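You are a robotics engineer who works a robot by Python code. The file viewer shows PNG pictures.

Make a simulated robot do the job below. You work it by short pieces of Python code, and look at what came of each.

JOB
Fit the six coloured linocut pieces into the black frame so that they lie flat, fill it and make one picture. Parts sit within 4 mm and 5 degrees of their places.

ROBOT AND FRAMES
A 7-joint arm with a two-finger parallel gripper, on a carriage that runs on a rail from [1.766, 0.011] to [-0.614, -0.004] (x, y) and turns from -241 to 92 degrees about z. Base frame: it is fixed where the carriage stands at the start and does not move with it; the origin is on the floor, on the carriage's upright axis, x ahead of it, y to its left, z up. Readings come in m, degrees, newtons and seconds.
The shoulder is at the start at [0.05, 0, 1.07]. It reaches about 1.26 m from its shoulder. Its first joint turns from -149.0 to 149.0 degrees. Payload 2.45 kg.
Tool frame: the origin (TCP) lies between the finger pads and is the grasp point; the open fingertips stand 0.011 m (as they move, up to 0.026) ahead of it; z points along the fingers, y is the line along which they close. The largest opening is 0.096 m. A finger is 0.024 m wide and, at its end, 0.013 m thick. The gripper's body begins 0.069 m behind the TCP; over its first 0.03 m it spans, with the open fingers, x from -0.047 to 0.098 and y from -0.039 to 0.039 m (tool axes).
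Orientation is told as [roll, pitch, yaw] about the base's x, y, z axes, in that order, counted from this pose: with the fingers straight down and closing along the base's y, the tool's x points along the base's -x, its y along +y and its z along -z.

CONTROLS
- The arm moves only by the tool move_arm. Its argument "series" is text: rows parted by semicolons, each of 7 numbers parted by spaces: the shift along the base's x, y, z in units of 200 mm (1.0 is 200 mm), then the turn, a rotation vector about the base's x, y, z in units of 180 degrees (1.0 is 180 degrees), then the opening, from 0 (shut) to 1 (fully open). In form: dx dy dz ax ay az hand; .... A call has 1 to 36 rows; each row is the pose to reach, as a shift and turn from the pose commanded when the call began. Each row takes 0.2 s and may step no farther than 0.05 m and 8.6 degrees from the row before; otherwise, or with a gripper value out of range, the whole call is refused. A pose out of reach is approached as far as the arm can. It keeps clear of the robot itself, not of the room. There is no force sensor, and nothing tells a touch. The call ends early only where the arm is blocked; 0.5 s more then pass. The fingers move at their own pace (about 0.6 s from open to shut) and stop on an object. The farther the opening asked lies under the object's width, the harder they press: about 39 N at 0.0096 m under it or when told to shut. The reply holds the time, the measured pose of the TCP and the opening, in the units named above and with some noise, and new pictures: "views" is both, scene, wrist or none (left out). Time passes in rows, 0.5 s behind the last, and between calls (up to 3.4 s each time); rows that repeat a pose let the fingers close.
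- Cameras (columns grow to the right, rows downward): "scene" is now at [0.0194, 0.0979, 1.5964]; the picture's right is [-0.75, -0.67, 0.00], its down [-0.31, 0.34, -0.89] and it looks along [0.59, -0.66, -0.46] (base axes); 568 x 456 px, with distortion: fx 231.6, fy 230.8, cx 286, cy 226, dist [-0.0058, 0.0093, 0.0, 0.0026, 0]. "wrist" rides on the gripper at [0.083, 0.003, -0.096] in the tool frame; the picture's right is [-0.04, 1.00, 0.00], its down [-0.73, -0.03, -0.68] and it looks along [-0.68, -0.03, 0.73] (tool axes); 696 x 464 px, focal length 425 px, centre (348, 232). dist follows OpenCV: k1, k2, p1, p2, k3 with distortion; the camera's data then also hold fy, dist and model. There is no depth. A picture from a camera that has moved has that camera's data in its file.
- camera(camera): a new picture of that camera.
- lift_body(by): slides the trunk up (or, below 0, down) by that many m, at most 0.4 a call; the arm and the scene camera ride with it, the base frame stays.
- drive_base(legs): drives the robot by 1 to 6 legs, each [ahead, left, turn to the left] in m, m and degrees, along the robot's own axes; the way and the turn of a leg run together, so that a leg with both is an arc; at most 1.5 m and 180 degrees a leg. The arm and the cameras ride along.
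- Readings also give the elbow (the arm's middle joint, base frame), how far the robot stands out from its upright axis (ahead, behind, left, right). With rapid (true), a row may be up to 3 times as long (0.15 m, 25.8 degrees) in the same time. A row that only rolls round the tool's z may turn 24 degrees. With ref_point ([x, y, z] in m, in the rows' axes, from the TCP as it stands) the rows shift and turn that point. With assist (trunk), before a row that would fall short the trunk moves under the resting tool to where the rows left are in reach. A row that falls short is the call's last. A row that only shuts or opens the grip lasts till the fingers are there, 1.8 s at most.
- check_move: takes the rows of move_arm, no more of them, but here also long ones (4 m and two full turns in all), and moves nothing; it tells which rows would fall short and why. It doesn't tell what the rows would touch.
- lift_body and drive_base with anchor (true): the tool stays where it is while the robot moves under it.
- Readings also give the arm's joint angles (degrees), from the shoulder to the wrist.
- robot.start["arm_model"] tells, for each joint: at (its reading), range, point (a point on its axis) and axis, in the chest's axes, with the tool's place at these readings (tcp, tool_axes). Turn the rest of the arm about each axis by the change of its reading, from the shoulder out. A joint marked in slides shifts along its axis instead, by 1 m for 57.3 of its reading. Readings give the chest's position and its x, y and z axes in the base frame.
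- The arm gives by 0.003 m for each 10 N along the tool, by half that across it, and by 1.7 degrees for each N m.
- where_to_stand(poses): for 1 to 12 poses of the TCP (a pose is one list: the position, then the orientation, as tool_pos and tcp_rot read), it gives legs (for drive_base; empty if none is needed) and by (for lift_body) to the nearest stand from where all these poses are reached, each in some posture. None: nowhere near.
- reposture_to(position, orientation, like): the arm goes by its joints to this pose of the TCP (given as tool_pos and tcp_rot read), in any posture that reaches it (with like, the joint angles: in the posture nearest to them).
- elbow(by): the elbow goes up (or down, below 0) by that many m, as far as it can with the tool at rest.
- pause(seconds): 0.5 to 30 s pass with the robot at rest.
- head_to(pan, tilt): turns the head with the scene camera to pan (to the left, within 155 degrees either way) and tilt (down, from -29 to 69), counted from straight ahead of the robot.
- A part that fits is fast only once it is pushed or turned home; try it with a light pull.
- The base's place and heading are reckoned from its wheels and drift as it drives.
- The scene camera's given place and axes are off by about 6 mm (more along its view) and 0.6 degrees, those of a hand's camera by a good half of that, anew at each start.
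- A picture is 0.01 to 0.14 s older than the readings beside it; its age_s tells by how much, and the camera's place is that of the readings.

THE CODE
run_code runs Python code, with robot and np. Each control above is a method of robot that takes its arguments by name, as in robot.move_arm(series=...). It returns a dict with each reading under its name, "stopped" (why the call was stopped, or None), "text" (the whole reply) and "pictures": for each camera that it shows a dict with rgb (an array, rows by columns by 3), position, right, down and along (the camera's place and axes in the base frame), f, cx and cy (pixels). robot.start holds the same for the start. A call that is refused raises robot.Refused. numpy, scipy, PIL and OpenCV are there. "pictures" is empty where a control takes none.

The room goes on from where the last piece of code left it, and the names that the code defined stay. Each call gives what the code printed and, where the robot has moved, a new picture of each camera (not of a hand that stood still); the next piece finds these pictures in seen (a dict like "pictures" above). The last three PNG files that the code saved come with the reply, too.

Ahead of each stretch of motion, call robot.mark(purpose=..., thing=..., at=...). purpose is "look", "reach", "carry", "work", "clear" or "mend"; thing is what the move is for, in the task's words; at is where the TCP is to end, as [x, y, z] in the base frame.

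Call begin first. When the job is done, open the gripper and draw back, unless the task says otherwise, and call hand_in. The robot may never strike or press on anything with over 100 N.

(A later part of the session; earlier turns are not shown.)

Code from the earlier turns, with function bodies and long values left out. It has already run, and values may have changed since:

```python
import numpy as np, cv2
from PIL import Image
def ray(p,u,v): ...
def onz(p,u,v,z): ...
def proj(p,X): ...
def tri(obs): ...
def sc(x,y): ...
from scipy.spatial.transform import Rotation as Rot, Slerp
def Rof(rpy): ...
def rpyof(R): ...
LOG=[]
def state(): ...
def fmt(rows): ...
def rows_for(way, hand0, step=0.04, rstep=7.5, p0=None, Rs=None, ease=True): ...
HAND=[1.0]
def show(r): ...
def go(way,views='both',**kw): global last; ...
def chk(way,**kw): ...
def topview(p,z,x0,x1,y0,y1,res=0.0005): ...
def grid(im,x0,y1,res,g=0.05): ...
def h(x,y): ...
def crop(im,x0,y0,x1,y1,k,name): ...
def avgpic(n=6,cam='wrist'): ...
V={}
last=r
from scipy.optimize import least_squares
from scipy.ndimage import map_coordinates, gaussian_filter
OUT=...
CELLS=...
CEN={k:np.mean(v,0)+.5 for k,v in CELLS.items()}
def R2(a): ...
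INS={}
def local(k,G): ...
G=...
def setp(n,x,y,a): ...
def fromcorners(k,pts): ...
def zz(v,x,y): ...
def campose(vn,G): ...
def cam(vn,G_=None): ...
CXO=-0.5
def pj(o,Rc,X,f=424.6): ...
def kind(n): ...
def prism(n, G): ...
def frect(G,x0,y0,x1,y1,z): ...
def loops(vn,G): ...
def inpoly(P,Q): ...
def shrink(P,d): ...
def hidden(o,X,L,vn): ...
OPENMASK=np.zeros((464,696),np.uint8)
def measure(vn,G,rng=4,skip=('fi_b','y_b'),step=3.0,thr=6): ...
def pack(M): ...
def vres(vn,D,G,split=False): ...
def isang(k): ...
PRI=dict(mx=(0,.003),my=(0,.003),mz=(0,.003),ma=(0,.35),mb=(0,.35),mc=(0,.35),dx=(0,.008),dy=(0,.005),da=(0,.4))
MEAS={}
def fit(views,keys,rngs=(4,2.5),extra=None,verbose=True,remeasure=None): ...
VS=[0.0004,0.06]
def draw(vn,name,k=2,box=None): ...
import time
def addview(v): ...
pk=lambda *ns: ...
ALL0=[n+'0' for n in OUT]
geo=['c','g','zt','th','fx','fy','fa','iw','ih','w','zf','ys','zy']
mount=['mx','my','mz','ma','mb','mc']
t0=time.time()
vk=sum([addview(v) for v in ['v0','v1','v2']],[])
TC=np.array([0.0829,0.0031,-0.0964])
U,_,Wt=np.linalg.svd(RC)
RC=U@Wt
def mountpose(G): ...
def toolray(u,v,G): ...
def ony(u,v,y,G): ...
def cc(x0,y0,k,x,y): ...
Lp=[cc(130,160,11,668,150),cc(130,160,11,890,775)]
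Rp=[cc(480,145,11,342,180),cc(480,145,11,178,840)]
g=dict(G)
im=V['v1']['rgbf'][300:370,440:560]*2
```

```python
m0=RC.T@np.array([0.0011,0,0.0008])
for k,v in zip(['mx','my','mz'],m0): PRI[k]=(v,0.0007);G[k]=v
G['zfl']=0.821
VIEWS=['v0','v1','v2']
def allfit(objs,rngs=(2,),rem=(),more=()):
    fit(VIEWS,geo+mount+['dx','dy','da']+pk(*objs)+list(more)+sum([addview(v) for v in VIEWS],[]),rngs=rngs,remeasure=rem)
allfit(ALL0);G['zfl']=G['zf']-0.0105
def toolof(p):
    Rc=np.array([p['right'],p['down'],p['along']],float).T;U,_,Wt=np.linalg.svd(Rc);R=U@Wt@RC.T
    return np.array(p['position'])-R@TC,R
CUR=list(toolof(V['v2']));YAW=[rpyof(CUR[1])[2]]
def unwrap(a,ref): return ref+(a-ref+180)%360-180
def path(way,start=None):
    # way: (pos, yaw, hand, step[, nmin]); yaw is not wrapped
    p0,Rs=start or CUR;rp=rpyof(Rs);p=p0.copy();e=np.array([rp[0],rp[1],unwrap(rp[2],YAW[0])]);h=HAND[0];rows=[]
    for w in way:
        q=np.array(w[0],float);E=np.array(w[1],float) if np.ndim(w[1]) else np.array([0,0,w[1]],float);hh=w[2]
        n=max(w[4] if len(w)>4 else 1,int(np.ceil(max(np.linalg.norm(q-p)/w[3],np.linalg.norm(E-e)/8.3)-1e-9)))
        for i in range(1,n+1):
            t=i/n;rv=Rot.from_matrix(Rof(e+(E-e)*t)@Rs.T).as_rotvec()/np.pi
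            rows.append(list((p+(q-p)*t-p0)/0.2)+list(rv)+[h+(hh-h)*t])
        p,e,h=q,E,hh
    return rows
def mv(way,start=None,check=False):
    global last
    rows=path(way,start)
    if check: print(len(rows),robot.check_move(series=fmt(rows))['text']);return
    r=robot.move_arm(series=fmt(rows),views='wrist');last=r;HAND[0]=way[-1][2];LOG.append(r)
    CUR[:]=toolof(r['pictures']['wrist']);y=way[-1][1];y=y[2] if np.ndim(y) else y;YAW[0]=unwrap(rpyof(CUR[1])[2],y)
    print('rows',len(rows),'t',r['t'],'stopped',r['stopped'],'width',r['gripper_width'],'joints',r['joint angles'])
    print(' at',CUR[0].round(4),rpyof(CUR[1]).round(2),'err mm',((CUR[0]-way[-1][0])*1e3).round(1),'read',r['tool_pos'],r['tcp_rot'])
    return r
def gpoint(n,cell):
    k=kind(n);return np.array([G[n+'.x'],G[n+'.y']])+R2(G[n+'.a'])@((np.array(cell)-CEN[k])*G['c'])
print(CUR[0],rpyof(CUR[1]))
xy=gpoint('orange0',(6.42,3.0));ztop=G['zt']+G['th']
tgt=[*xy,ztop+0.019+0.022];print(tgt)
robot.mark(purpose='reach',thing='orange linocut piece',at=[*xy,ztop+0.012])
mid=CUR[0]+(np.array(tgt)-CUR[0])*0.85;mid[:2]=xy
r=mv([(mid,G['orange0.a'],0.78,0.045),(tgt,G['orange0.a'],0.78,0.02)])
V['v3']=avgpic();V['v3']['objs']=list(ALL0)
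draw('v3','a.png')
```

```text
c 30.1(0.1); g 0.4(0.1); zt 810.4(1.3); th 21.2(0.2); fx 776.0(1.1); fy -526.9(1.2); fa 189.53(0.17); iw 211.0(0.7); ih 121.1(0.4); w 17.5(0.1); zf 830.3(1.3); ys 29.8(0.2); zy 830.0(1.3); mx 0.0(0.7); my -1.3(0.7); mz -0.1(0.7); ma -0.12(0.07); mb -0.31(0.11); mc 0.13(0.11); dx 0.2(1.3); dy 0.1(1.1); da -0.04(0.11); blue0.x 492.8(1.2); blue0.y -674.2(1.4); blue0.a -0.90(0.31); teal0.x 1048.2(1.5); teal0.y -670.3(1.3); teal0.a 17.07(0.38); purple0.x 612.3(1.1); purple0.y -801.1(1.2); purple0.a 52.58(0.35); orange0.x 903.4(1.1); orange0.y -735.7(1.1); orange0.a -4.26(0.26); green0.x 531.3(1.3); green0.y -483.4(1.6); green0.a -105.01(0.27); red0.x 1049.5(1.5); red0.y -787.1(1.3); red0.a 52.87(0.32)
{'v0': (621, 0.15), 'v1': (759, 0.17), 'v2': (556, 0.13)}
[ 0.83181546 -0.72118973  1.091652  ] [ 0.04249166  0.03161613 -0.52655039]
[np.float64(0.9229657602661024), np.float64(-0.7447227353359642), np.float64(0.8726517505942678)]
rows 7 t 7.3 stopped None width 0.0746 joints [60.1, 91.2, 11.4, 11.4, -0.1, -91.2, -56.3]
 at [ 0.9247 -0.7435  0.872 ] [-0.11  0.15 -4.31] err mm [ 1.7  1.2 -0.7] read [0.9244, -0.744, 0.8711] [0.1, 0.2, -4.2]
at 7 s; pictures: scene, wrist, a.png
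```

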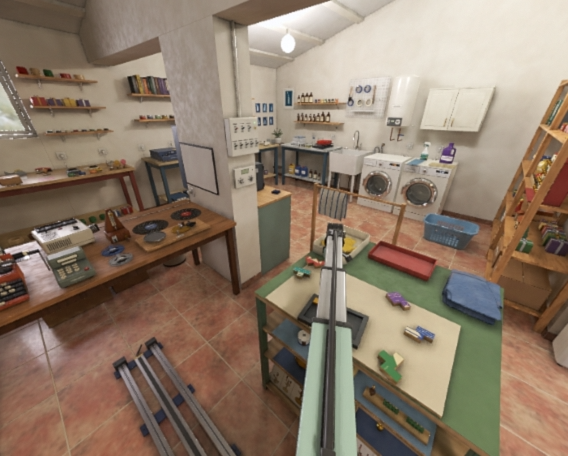

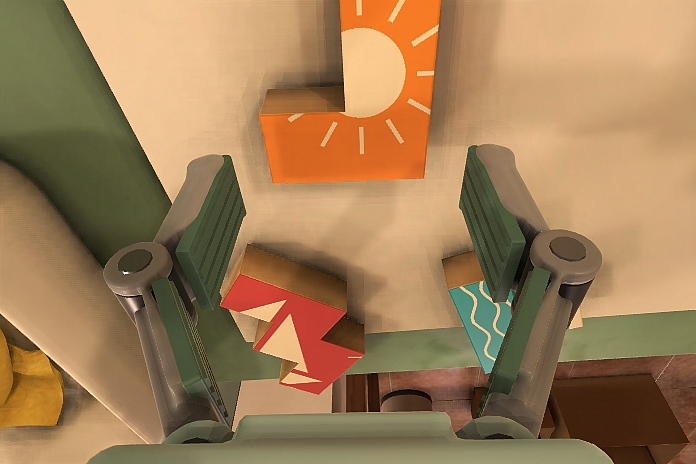

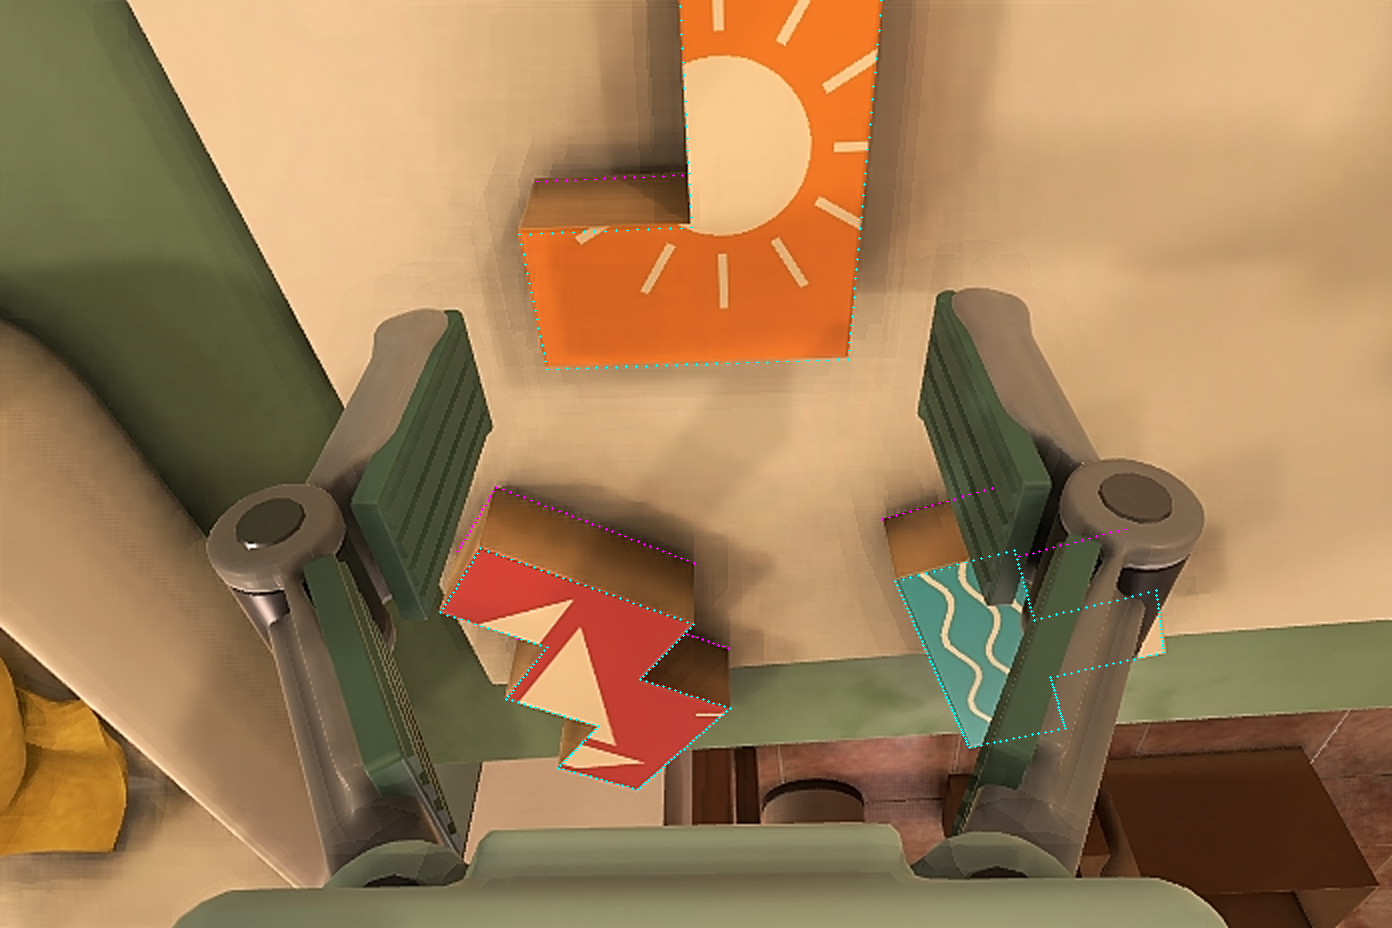

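```python
def tipz(w): # fingertip ahead of the TCP
    return np.interp(w,[0,0.03,0.059,0.075,0.096],[0.026,0.0255,0.0218,0.018,0.011])
def gmask(w):
    o,R=mountpose(G);M=np.zeros((464,696),np.uint8);t=tipz(w)
    for sg in(-1,1):
        def hull(P):
            q=pj(o,R,np.array(P));cv2.fillConvexPoly(M,cv2.convexHull(q.astype(np.int32)),1)
        hull([[x,sg*y,z] for x in(-.0125,.0125) for y in(w/2,w/2+.0135) for z in(t,t-.045)])
        hull([[x,sg*y,z] for x in(-.016,.016) for y in(w/2+.004,w/2+.024) for z in(t-.032,t-.052)])
        hull([[x,sg*y,z] for x in(-.016,.016) for y,z in((w/2+.002,t-.05),(w/2+.022,t-.05),(.01,-.07),(.036,-.07))])
    M[408:]=1
    return cv2.dilate(M,np.ones((9,9),np.uint8))
def newview(v,objs,n=6):
    V[v]=avgpic(n);V[v]['objs']=list(objs);V[v]['mask']=gmask(V[v]['gw']);MEAS.pop(v,None)
    CUR[:]=toolof(V[v]);YAW[0]=unwrap(rpyof(CUR[1])[2],YAW[0]);print('now',CUR[0].round(4),rpyof(CUR[1]).round(2))
newview('v3',['orange0','red0','teal0']);VIEWS.append('v3')
allfit(ALL0,rngs=(4,2),rem=['v3']);G['zfl']=G['zf']-0.0105
for v in VIEWS: print(v,[round(G[v+':'+c]*(1e3 if c in 'xyz' else 1),2) for c in 'xyzabc'])
im=V['v3']['rgb'].copy();im[V['v3']['mask']>0]//=2;Image.fromarray(im).save('c.png')
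crop(V['v3']['rgbf'],170,140,270,240,11,'a.png')
crop(V['v3']['rgbf'],440,130,540,230,11,'b.png')
```

```text
now [ 0.9247 -0.7435  0.872 ] [-0.11  0.15 -4.31]
c 30.0(0.1); g 0.4(0.0); zt 811.2(0.9); th 21.0(0.1); fx 775.6(0.9); fy -527.3(1.0); fa 189.53(0.16); iw 210.5(0.5); ih 120.9(0.3); w 17.5(0.1); zf 831.0(0.9); ys 29.8(0.2); zy 830.7(1.0); mx 0.1(0.7); my -1.2(0.7); mz -0.1(0.7); ma -0.09(0.05); mb -0.33(0.10); mc 0.12(0.11); dx 0.5(1.0); dy -0.2(1.1); da -0.03(0.10); blue0.x 492.9(1.0); blue0.y -674.4(1.3); blue0.a -0.89(0.31); teal0.x 1047.1(1.0); teal0.y -670.4(1.0); teal0.a 16.98(0.32); purple0.x 612.3(0.9); purple0.y -801.0(1.1); purple0.a 52.59(0.35); orange0.x 902.7(0.8); orange0.y -735.7(0.8); orange0.a -4.33(0.16); green0.x 531.4(1.2); green0.y -483.9(1.3); green0.a -105.00(0.26); red0.x 1048.6(1.0); red0.y -787.0(1.0); red0.a 52.73(0.20)
{'v0': (621, 0.16), 'v1': (759, 0.18), 'v2': (556, 0.13), 'v3': (429, 0.14)}
v0 [np.float64(-0.1), np.float64(-0.03), np.float64(-0.14), np.float64(0.01), np.float64(0.0), np.float64(0.0)]
v1 [np.float64(0.11), np.float64(0.03), np.float64(0.39), np.float64(0.01), np.float64(-0.04), np.float64(-0.01)]
v2 [np.float64(-0.21), np.float64(0.03), np.float64(-0.16), np.float64(-0.02), np.float64(0.05), np.float64(0.01)]
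v3 [np.float64(0.25), np.float64(0.01), np.float64(-0.07), np.float64(-0.0), np.float64(-0.01), np.float64(-0.01)]
at 7 s; pictures: c.png, a.png, b.png
```

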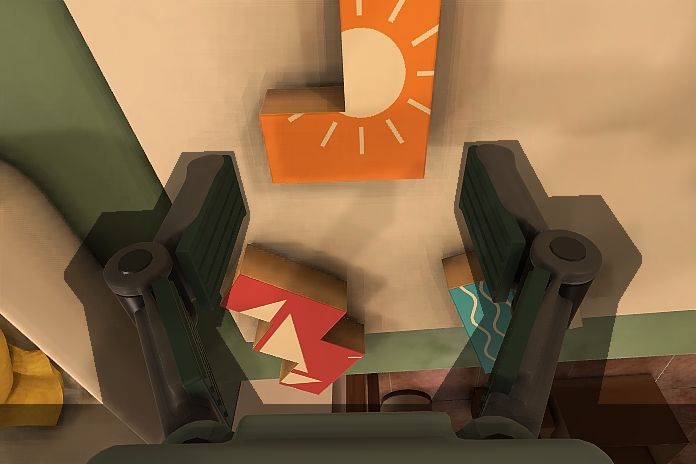

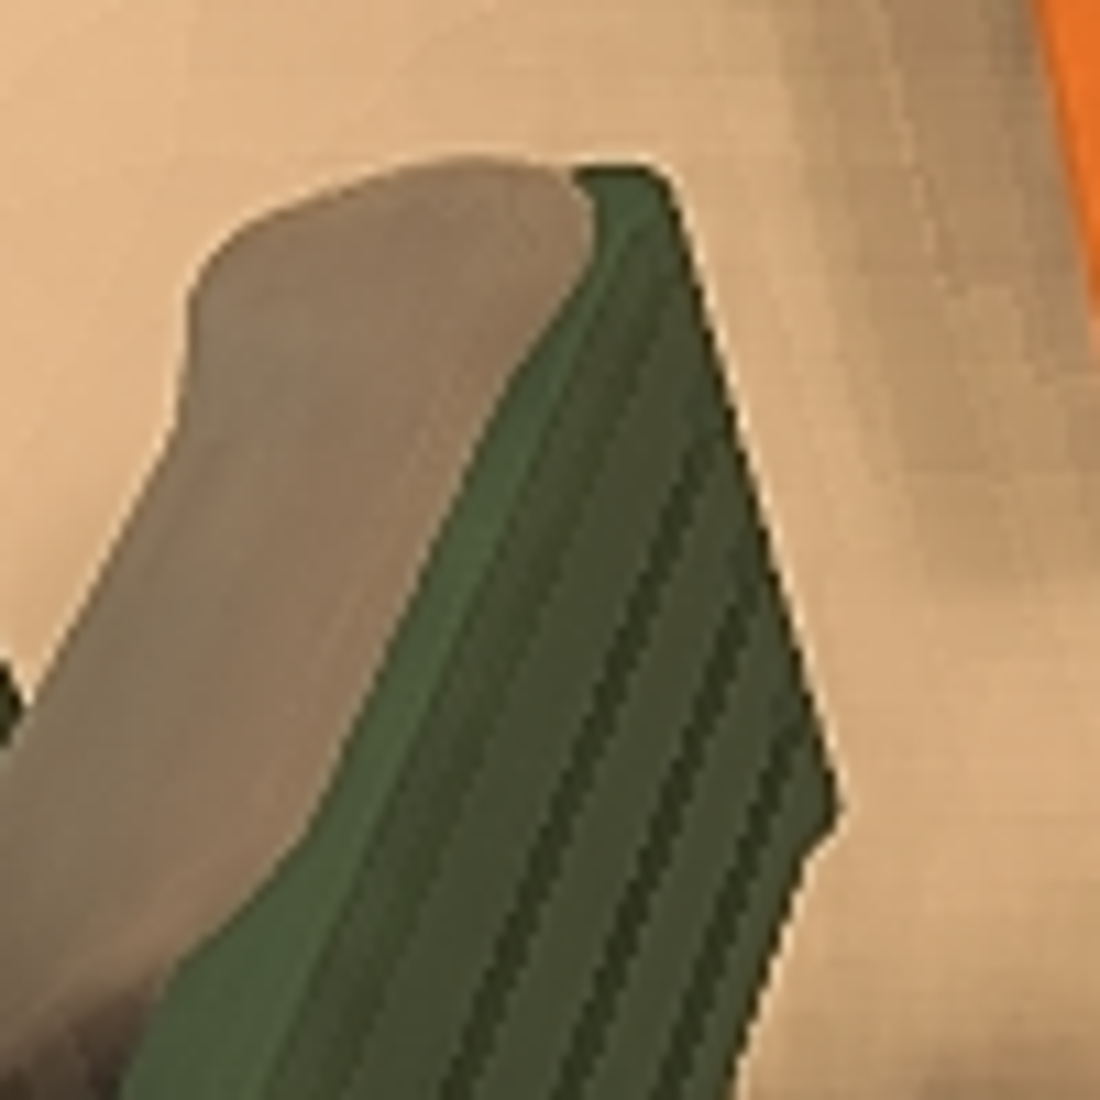

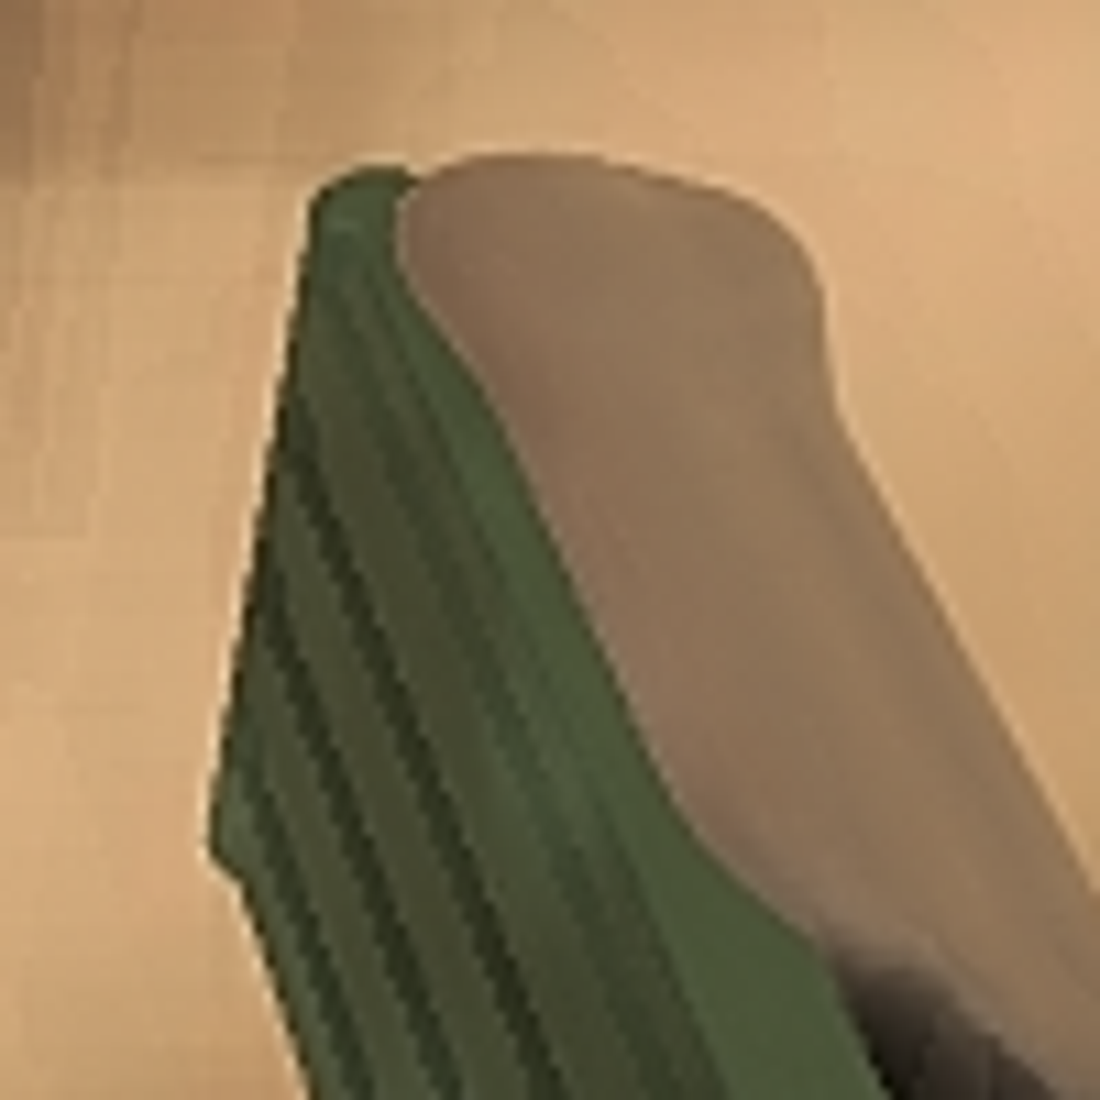

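```python
def onx(u,v,x,G):
    o,d=toolray(u,v,G);return o+d*(x-o[0])/d[0]
for w,Lq,Rq in [(0.0961,Lp,Rp),(0.0746,[cc(170,140,11,672,185),cc(170,140,11,840,805)],[cc(440,130,11,314,205),cc(440,130,11,210,845)])]:
    print(w,[ony(*q,-w/2,G).round(4) for q in Lq],[ony(*q,w/2,G).round(4) for q in Rq])
    print('   ',[onx(*q,x,G).round(4) for q,x in zip(Lq,(.0117,-.0117))],[onx(*q,x,G).round(4) for q,x in zip(Rq,(.0117,-.0117))])
# circle through (48,0) with top 15 higher, for several link lengths
for Lk in (0.05,0.055,0.06,0.065):
    y0=0.048-np.sqrt(Lk**2-(Lk-0.015)**2);f=lambda w:0.026-(Lk-np.sqrt(Lk**2-(w/2-y0)**2))
    print(Lk,round(y0,4),[round(f(w),4) for w in (0,0.029,0.059,0.0746)])
```

```text
0.0961 [array([ 0.0111, -0.048 ,  0.011 ]), array([-0.0123, -0.048 ,  0.0109])] [array([0.0118, 0.0481, 0.0104]), array([-0.0114,  0.048 ,  0.01  ])]
    [array([ 0.0117, -0.0477,  0.0102]), array([-0.0117, -0.0477,  0.0102])] [array([0.0117, 0.0481, 0.0106]), array([-0.0117,  0.0482,  0.0103])]
0.0746 [array([ 0.0113, -0.0373,  0.0193]), array([-0.0121, -0.0373,  0.0192])] [array([0.0116, 0.0373, 0.0185]), array([-0.0113,  0.0373,  0.0179])]
    [array([ 0.0117, -0.0371,  0.0187]), array([-0.0117, -0.0371,  0.0187])] [array([0.0117, 0.0373, 0.0183]), array([-0.0117,  0.0375,  0.0184])]
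0.05 0.0123 [np.float64(0.0245), np.float64(0.026), np.float64(0.0229), np.float64(0.0193)]
0.055 0.0103 [np.float64(0.025), np.float64(0.0258), np.float64(0.0225), np.float64(0.0189)]
0.06 0.0083 [np.float64(0.0254), np.float64(0.0257), np.float64(0.0221), np.float64(0.0185)]
0.065 0.0065 [np.float64(0.0257), np.float64(0.0255), np.float64(0.0218), np.float64(0.0182)]
at 7 s; pictures: none, as the robot has not moved
```

```python
def tipz(w): return 0.026-(0.055-np.sqrt(0.055**2-(w/2-0.0103)**2))
ztop=G['zt']+G['th'];xy=gpoint('orange0',(6.45,3.0));tg=[*xy,ztop+0.0225-0.008];a=G['orange0.a']
robot.mark(purpose='reach',thing='orange linocut piece',at=tg)
r=mv([(tg,a,0.78,0.009),(tg,a,0.54,0.01)])
setp('orange01',G['orange0.x'],G['orange0.y'],G['orange0.a'])
newview('v4',['orange01','red0','teal0']);addview('v4')
fit(['v4'],pk('orange01')+addview('v4'),rngs=(5,3,2))
print([round(G['v4:'+c]*(1e3 if c in 'xyz' else 1),2) for c in 'xyzabc'])
draw('v4','a.png')
```

```text
rows 4 t 8.7 stopped None width 0.0589 joints [60.3, 89.5, 11.4, 11.4, -0.1, -89.5, -56.5]
 at [ 0.9209 -0.746   0.8459] [-0.15  0.13 -4.33] err mm [-2.2 -1.2 -0.9] read [0.9214, -0.747, 0.8461] [0.0, 0.1, -4.2]
now [ 0.9209 -0.746   0.8459] [-0.15  0.13 -4.33]
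orange01.x 902.1(0.2); orange01.y -736.1(0.2); orange01.a -4.24(0.14)
{'v4': (318, 0.19)}
[np.float64(0.37), np.float64(0.89), np.float64(0.54), np.float64(0.0), np.float64(-0.03), np.float64(0.09)]
at 9 s; pictures: scene, wrist, a.png
```

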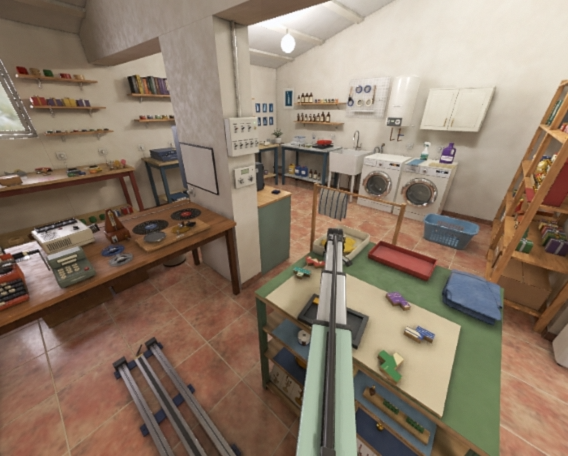

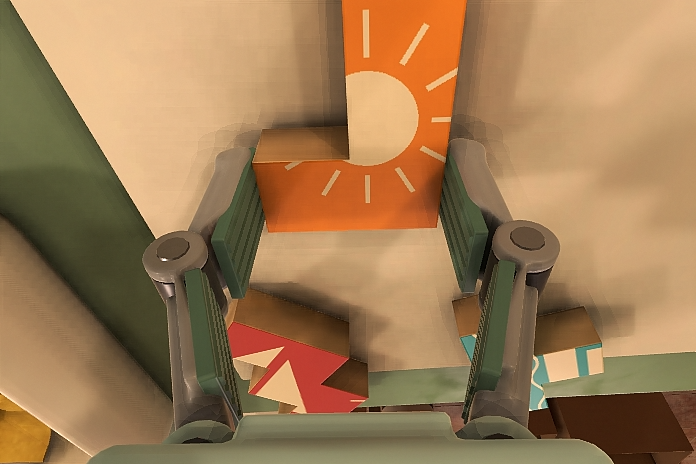

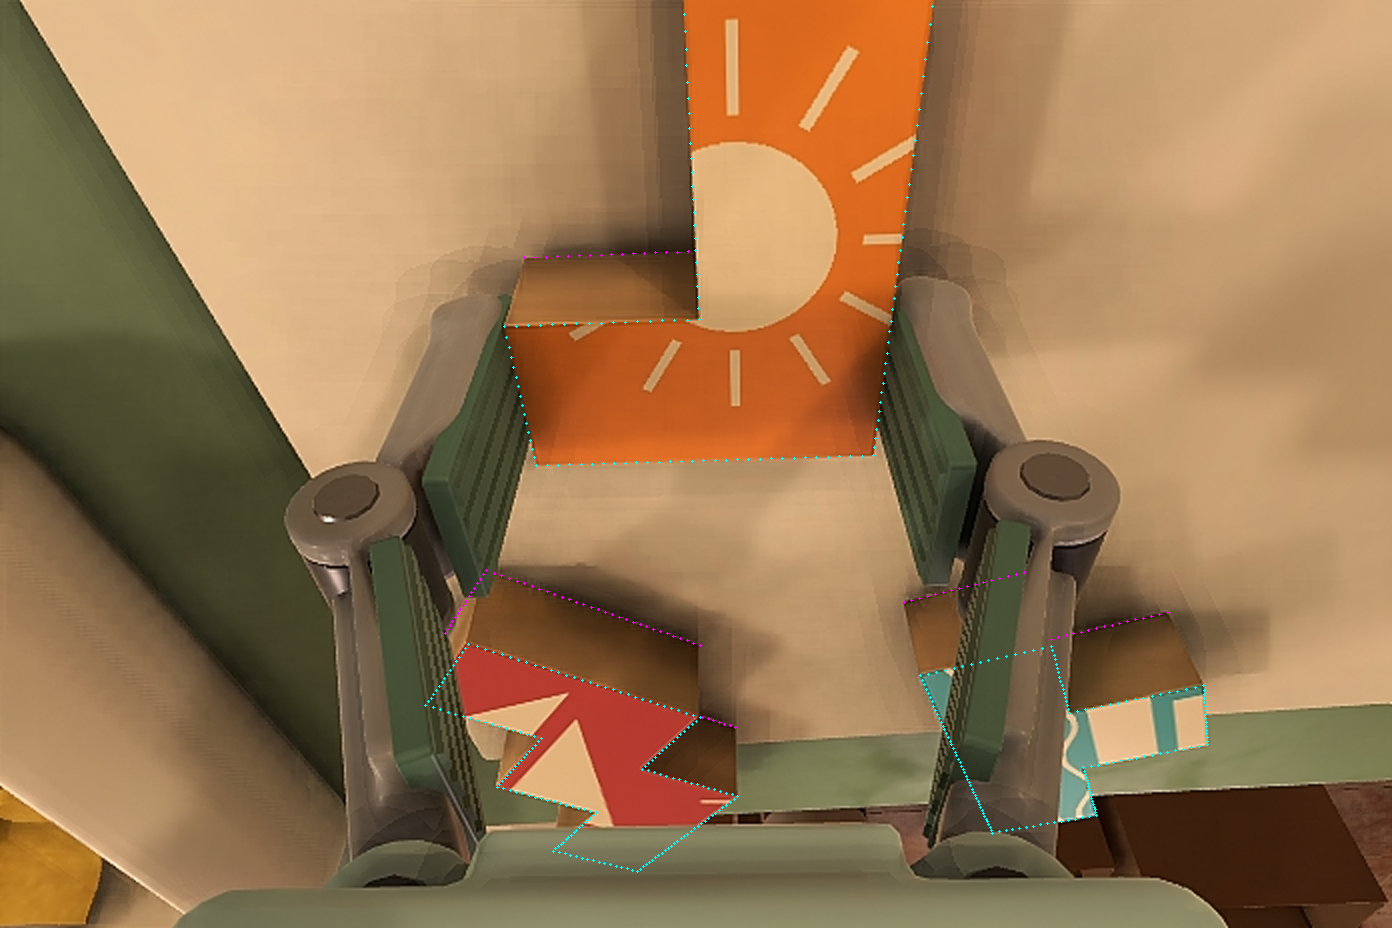

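```python
def truetool(v):
    o,Rc=campose(v,G);t,Rm=mountpose(G);R=Rc@Rm.T;return o-R@t,R
def piecepose(n):
    k=kind(n)
    if n[len(k)]=='h': return np.array([G[n+'.x'],G[n+'.y'],G[n+'.z']]),Rot.from_euler('xyz',[G[n+'.r'],G[n+'.p'],G[n+'.a']],degrees=True).as_matrix()
    return np.array([G[n+'.x'],G[n+'.y'],(G['zt'] if n[len(k)]=='0' else G['zfl'])+G['th']]),Rot.from_euler('z',G[n+'.a'],degrees=True).as_matrix()
def inhand(v,n):
    p,R=truetool(v);q,Q=piecepose(n);return R.T@(q-p),R.T@Q
def home(k,du=0,dv=0): return np.array([G['fx'],G['fy']])+R2(G['fa'])@((CEN[k]-[3.5,2])*G['c']+[du,dv])
def toolfor(k,H,du,dv,zbot,yawref,da=0):
    Q=Rot.from_euler('z',G['fa']+da,degrees=True).as_matrix();R=Q@H[1].T;e=rpyof(R);e[2]=unwrap(e[2],yawref)
    return np.array([*home(k,du,dv),zbot+G['th']])-R@H[0],e
VS0=list(VS)
def locate(v,keys=(),rngs=(5,3,2),vs=(0.003,0.08),verbose=True):
    VS[:]=vs
    try: fit([v],list(keys)+addview(v),rngs=rngs,verbose=verbose)
    finally: VS[:]=VS0
    print(' view corr',[round(float(G[v+':'+c]*(1e3 if c in 'xyz' else 1)),2) for c in 'xyzabc'])
    p,R=truetool(v);CUR[:]=[p,R];print(' true tool',p.round(4),rpyof(R).round(2))
locate('v4',pk('orange01'))
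H=inhand('v4','orange01');print(H[0].round(4),rpyof(H[1]).round(2))
tg,e=toolfor('orange',H,-0.0015,-0.0015,G['zf']+0.005,-170);print(tg,e)
p0=CUR[0].copy();y0=YAW[0];zc=p0[2]+0.045
def lerp(a,b,t): return np.array(a)+(np.array(b)-np.array(a))*t
def carry(tg,e,hand,zc,lift=0.03):
    p0=CUR[0].copy();y0=YAW[0];E=np.array(e,float);e0=np.array([0,0,y0])
    a=p0+[0,0,lift];b=lerp(p0,tg,0.1);b[2]=zc;c=lerp(p0,tg,0.95);c[2]=zc-0.003;d=np.array(tg)+[0,0,0.004]
    return [(p0+[0,0,0.008],e0,hand,0.02),(a,e0,hand,0.03),(b,lerp(e0,E,0.1),hand,0.04),(c,lerp(e0,E,0.95),hand,0.04),(d,E,hand,0.015),(tg,E,hand,0.01)]
way=carry(tg,e,0.54,zc);mv(way,check=True)
robot.mark(purpose='carry',thing='orange linocut piece',at=list(toolfor('orange',H,0,0,G['zfl'],-170)[0]))
r=mv(way)
def sethand(n,v,H):
    p,R=truetool(v);q=p+R@H[0];E=Rot.from_matrix(R@H[1]).as_euler('xyz',degrees=True)
    for c,x in zip('xyzrpa',[*q,*E]): G[n+'.'+c]=x
newview('v5',['orangeh5']);addview('v5');sethand('orangeh5','v5',H)
draw('v5','a.png')
```

```text
orange01.x 902.4(0.2); orange01.y -735.7(0.2); orange01.a -4.27(0.15)
{'v4': (316, 0.17)}
 view corr [0.81, 1.47, 0.63, -0.06, 0.03, 0.03]
 true tool [ 0.9217 -0.7446  0.8465] [-0.22  0.15 -4.3 ]
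[0.0198 0.0075 0.0143] [-0.22 -0.15 -0.02]
[ 0.69555429 -0.56970537  0.87124017] [-2.15075786e-01  1.49137813e-01 -1.70494924e+02]
26 every row is in reach
rows 26 t 14.3 stopped None width 0.0589 joints [70.9, 91.7, 4.2, 4.2, -0.2, -91.6, 99.1]
 at [ 0.6966 -0.5714  0.8705] [ 1.0000e-01 -1.3000e-01 -1.7056e+02] err mm [ 1.1 -1.7 -0.8] read [0.6956, -0.5714, 0.8709] [0.1, -0.3, -170.5]
now [ 0.6966 -0.5714  0.8705] [ 1.0000e-01 -1.3000e-01 -1.7056e+02]
at 14 s; pictures: scene, wrist, a.png
```

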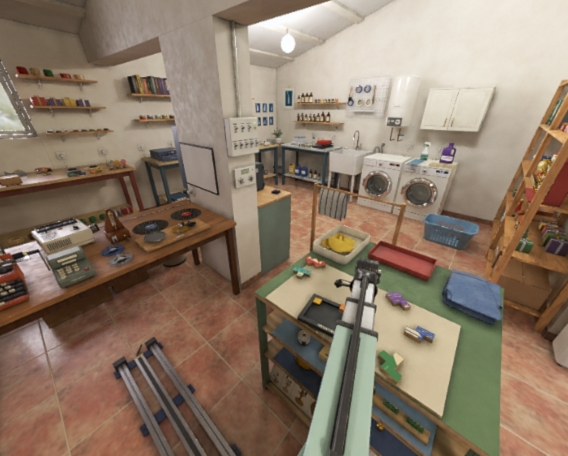

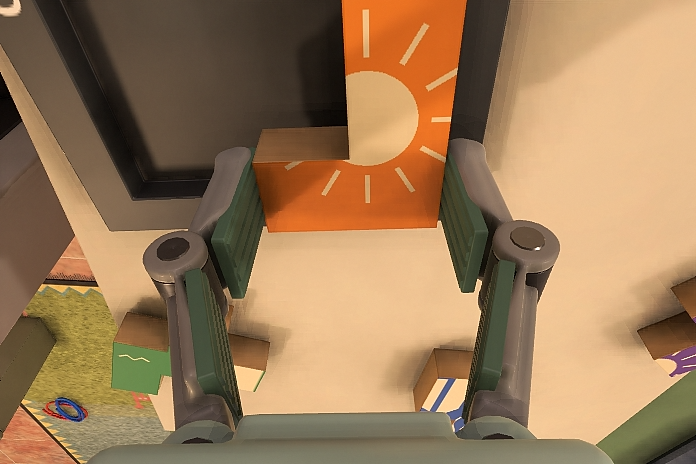

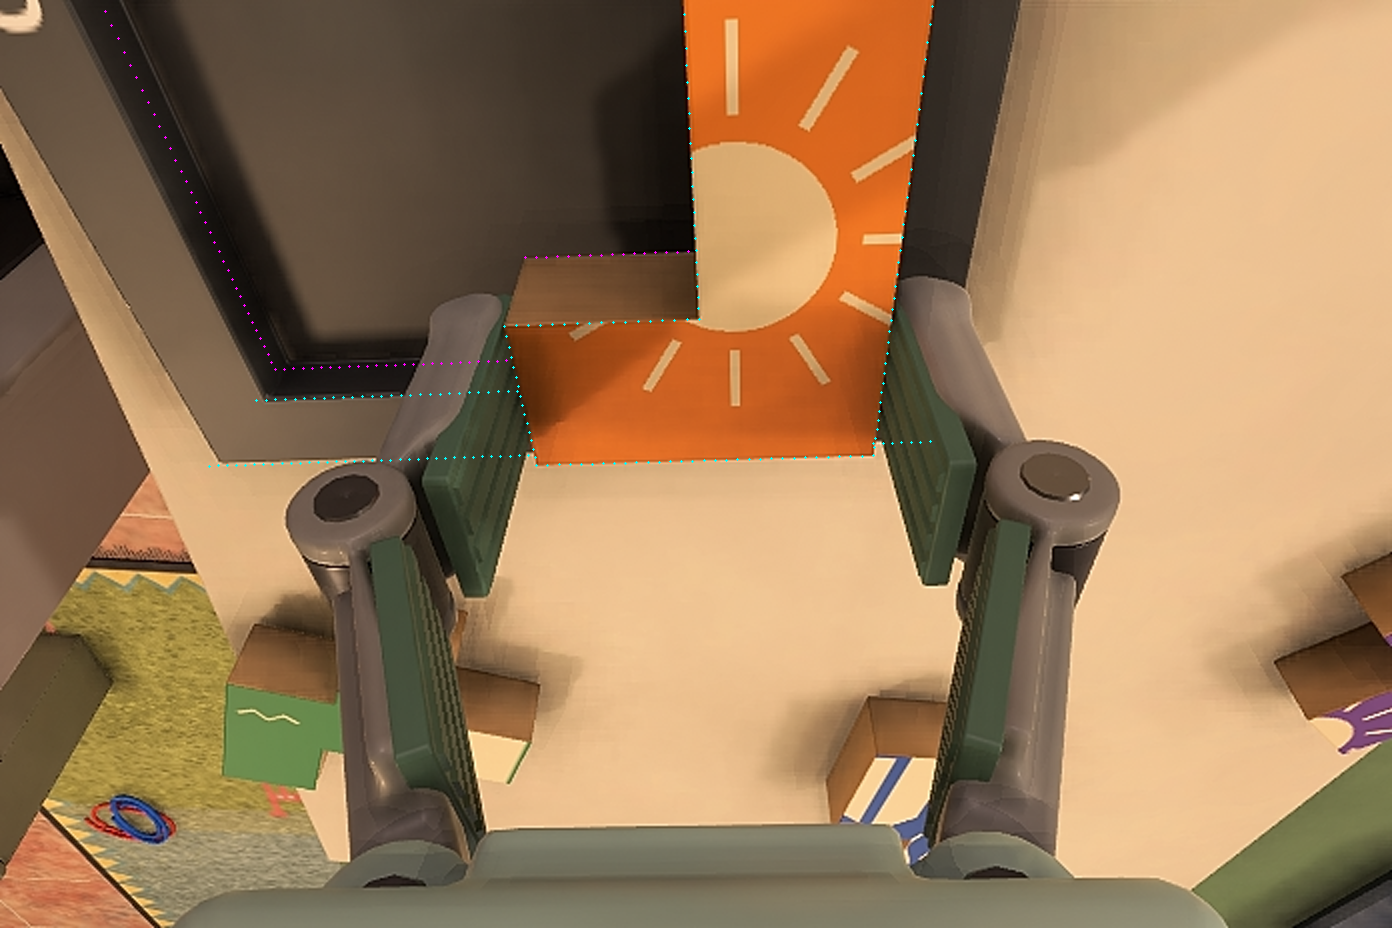

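```python
def clipt(o,Rc,A,B,mg=6):
    t=np.linspace(0,1,400);X=A+(B-A)*t[:,None];ok=((X-o)@Rc)[:,2]>0.03
    q=pj(o,Rc,X);ok&=(q[:,0]>mg)&(q[:,0]<695-mg)&(q[:,1]>mg)&(q[:,1]<463-mg)
    return (t[ok][0],t[ok][-1]) if ok.sum()>1 else None
def measure(vn,G,rng=4,skip=('fi_b','y_b'),step=3.0,thr=5):
    p=V[vn];o,Rc=campose(vn,G);L=loops(vn,G);im=p['rgbf'];M=[]
    for ln,P in L.items():
        if ln in skip or ln in p.get('skip',()): continue
        if p.get('only') and not any(ln.startswith(x) for x in p['only']): continue
        for i in range(len(P)):
            if (ln,i) in p.get('skip',()): continue
            A,B=P[i],P[(i+1)%len(P)];ct=clipt(o,Rc,A,B)
            if ct is None: continue
            uv=pj(o,Rc,A+(B-A)*np.array(ct)[:,None]);ln_px=np.linalg.norm(uv[1]-uv[0])
            if ln_px<10: continue
            n=int(min(70,ln_px/step));mg=min(0.3,4/ln_px);t=ct[0]+(ct[1]-ct[0])*np.linspace(mg,1-mg,n);X=A+(B-A)*t[:,None];q=pj(o,Rc,X)
            ok=p['mask'][q[:,1].astype(int),q[:,0].astype(int)]==0
            if not ok.any(): continue
            t,X,q=t[ok],X[ok],q[ok];ok=~hidden(o,X,L,vn)
            if not ok.any(): continue
            t,X,q=t[ok],X[ok],q[ok]
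            e=(uv[1]-uv[0])/ln_px;nn=np.array([-e[1],e[0]]);ss=np.arange(-rng-1,rng+1.01,0.25)
            S=q[:,None,None]+ss[None,:,None,None]*nn+np.array([-1,0,1.])[None,None,:,None]*e
            pr=np.stack([map_coordinates(im[...,c],[S[...,1],S[...,0]],order=1,mode='nearest').mean(2) for c in range(3)],-1)
            gr=np.linalg.norm(pr[:,4:]-pr[:,:-4],axis=2);gr=gaussian_filter(gr,(0,1.5));s2=ss[2:-2]
            sc_=gr*np.exp(-0.5*(s2/(rng*0.8))**2)
            for j in range(len(t)):
                k=sc_[j].argmax()
                while 0<k<len(s2)-1 and gr[j,k+1]>gr[j,k]: k+=1
                while 0<k<len(s2)-1 and gr[j,k-1]>gr[j,k]: k-=1
                if k==0 or k==len(s2)-1 or gr[j,k]<thr: continue
                a,b,c=gr[j,k-1:k+2];off=s2[k]+0.25*0.5*(a-c)/(a-2*b+c-1e-9)
                M.append((ln,i,t[j],*(q[j]+off*nn),*nn))
    return M
def draw(vn,name,k=2,box=None,gain=1):
    p=V[vn];o,Rc=campose(vn,G);L=loops(vn,G);x0,y0,x1,y1=box or (0,0,696,464)
    im=cv2.resize((np.clip(p['rgbf'][y0:y1,x0:x1]/255,0,1)**(1/gain)*255).astype(np.uint8),None,fx=k,fy=k,interpolation=cv2.INTER_CUBIC)
    for ln,P in L.items():
        for i in range(len(P)):
            A,B=P[i],P[(i+1)%len(P)];ct=clipt(o,Rc,A,B,0)
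            if ct is None: continue
            X=A+(B-A)*np.linspace(*ct,int(np.linalg.norm(B-A)*(ct[1]-ct[0])/0.002)+2)[:,None];X=X[~hidden(o,X,L,vn)]
            for q0 in pj(o,Rc,X):
                if p['mask'][int(q0[1]),int(q0[0])]: continue
                q=(q0-[x0,y0]+.5)*k-.5
                cv2.circle(im,(int(round(q[0])),int(round(q[1]))),1,(0,255,255) if ln.endswith('t') else (255,0,255),-1)
    Image.fromarray(im).save(name)
def locate_held(v,n,H,others,rngs=(8,5,3,2),keys=()):
    # 1: the view from the fixed things, 2: the held piece in that view
    V[v]['only']=['f','y']+list(others)
    for rg in rngs:
        sethand(n,v,H);locate(v,keys,rngs=(rg,),verbose=rg==rngs[-1]) if rg==rngs[-1] else quiet(locate,v,keys,rngs=(rg,),verbose=False)
    sethand(n,v,H);keep=MEAS[v];V[v]['only']=[n];x0={c:G[n+'.'+c] for c in 'xyzrpa'}
    fit([v],[n+'.'+c for c in 'xyzrpa'],rngs=(3,2),extra=lambda g:[(g[n+'.r']-x0['r'])/0.3,(g[n+'.p']-x0['p'])/0.3,(g[n+'.z']-x0['z'])/0.0005],verbose=False)
    MEAS[v]=keep;V[v]['only']=['f','y']+list(others)
    H2=inhand(v,n);print(' slip mm',((H2[0]-H[0])*1e3).round(2),(rpyof(H2[1])-rpyof(H[1])).round(2))
    report(n);return H2
def report(n):
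    k=kind(n);q,Q=piecepose(n);d=R2(G['fa']).T@(q[:2]-home(k))
    print(' %s: du %.2f dv %.2f da %.2f  bottom over floor %.1f'%(n,d[0]*1e3,d[1]*1e3,unwrap(G[n+'.a']-G['fa'],0),(q[2]-G['th']-G['zfl'])*1e3),
       ('tilt %.2f %.2f'%(G[n+'.r'],G[n+'.p']) if n+'.r' in G else ''))
import io,contextlib
def quiet(f,*a,**k):
    with contextlib.redirect_stdout(io.StringIO()): return f(*a,**k)
V['v5']['objs']=['orangeh5','green0','blue0','purple0']
H5=locate_held('v5','orangeh5',H,['green0','blue0','purple0'])
draw('v5','a.png',gain=1.4)
print({k:(len(x),round(float(np.median(x)),2),round(float(np.median(abs(x))),2)) for k,x in vres('v5',MEAS['v5'],G,True).items()})
```

```text
{'v5': (251, 0.22)}
 view corr [3.58, 1.81, 0.48, -0.05, 0.04, -0.07]
 true tool [ 0.7001 -0.5696  0.871 ] [ 1.4000e-01 -1.8000e-01 -1.7063e+02]
 slip mm [ 0.08 -0.01 -0.07] [-0.05  0.01 -0.05]
 orangeh5: du -6.00 dv -0.71 da -0.08  bottom over floor 15.3 tilt 0.41 -0.32
{'fo_t': (100, 0.1, 0.29), 'fi_t': (69, -0.07, 0.08), 'green0_b': (6, -1.03, 1.03), 'green0_t': (15, -0.05, 0.23), 'blue0_b': (15, 1.2, 1.2), 'purple0_b': (25, -0.19, 0.19), 'purple0_t': (21, 0.08, 0.3)}
at 14 s; pictures: a.png
```

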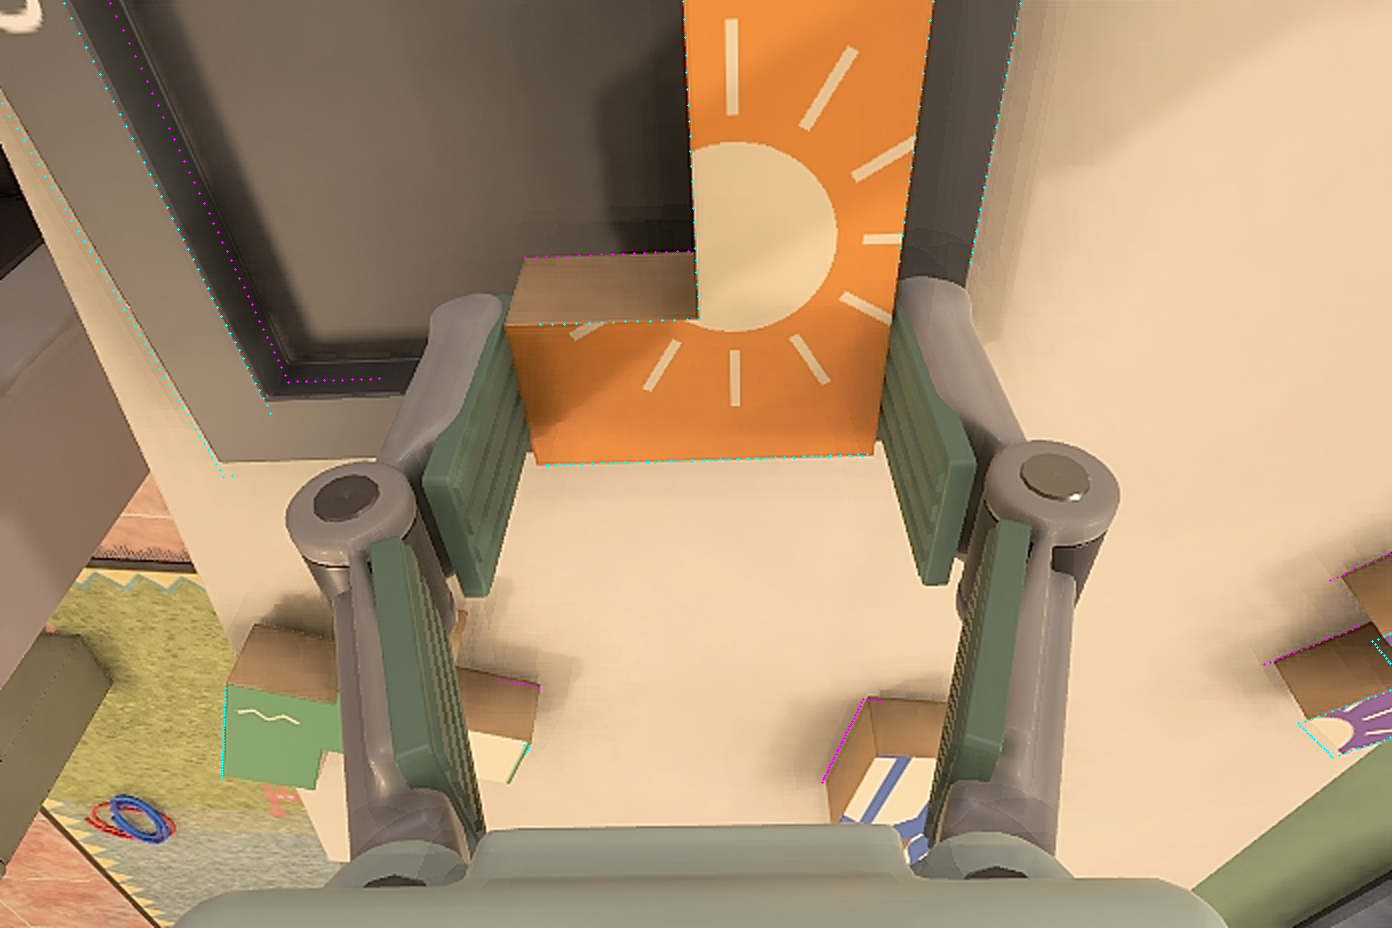

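```python
PL={0.059:[(430,315),(465,292),(510,292),(533,455),(492,600),(455,605),(485,830),(340,870),(335,600),(310,565),(283,520),(300,470),(378,455),(425,345)],
    0.0746:[(372,335),(410,308),(462,308),(494,428),(428,622),(398,635),(468,835),(328,870),(265,630),(225,590),(205,545),(230,497),(310,478),(368,360)],
    0.0961:[(283,372),(325,340),(380,340),(422,462),(335,672),(305,680),(412,835),(285,890),(175,735),(100,660),(76,600),(115,545),(195,532),(280,400)]}
PR={0.059:[(972,300),(940,275),(898,275),(874,445),(920,588),(955,590),(925,845),(1058,850),(1075,610),(1100,550),(1122,490),(1090,445),(1020,438),(975,330)],
    0.0746:[(1030,305),(990,286),(935,288),(916,415),(985,605),(1020,615),(950,835),(1082,860),(1160,620),(1190,570),(1206,515),(1170,465),(1095,455),(1035,335)],
    0.0961:[(1122,338),(1075,312),(1020,316),(991,442),(1082,655),(1115,665),(1002,830),(1130,875),(1255,715),(1320,630),(1348,575),(1305,515),(1218,505),(1128,375)]}
def gmask(w):
    M=np.zeros((464,696),np.uint8);ws=sorted(PL)
    for D in(PL,PR):
        A=np.array([D[k] for k in ws],float).reshape(3,-1);P=np.array([np.interp(w,ws,A[:,i]) for i in range(A.shape[1])]).reshape(-1,2)/2
        cv2.fillPoly(M,[P.round().astype(np.int32)],1)
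    M[411:,230:460]=1;M[425:]=1
    return cv2.dilate(M,np.ones((9,9),np.uint8))
for v in ['v3','v4','v5']: V[v]['mask']=gmask(V[v]['gw'])
for c in 'xyzabc': G['v5:'+c]=0.
H5=locate_held('v5','orangeh5',H,[],rngs=(8,5,3,2))
draw('v5','a.png',gain=1.4)
def resid(v): print({k:(len(x),round(float(np.median(x)),2),round(float(np.median(abs(x))),2)) for k,x in vres(v,MEAS[v],G,True).items()})
resid('v5')
```

```text
{'v5': (166, 0.12)}
 view corr [0.55, 1.15, 0.45, 0.02, 0.02, -0.01]
 true tool [ 0.6971 -0.5702  0.871 ] [ 7.0000e-02 -1.5000e-01 -1.7057e+02]
 slip mm [ 0.08 -0.01 -0.07] [-0.05  0.01 -0.05]
 orangeh5: du -2.96 dv -0.64 da -0.03  bottom over floor 15.2 tilt 0.34 -0.29
{'fo_t': (81, 1.57, 1.57), 'fi_t': (85, -0.07, 0.08)}
at 14 s; pictures: a.png
```

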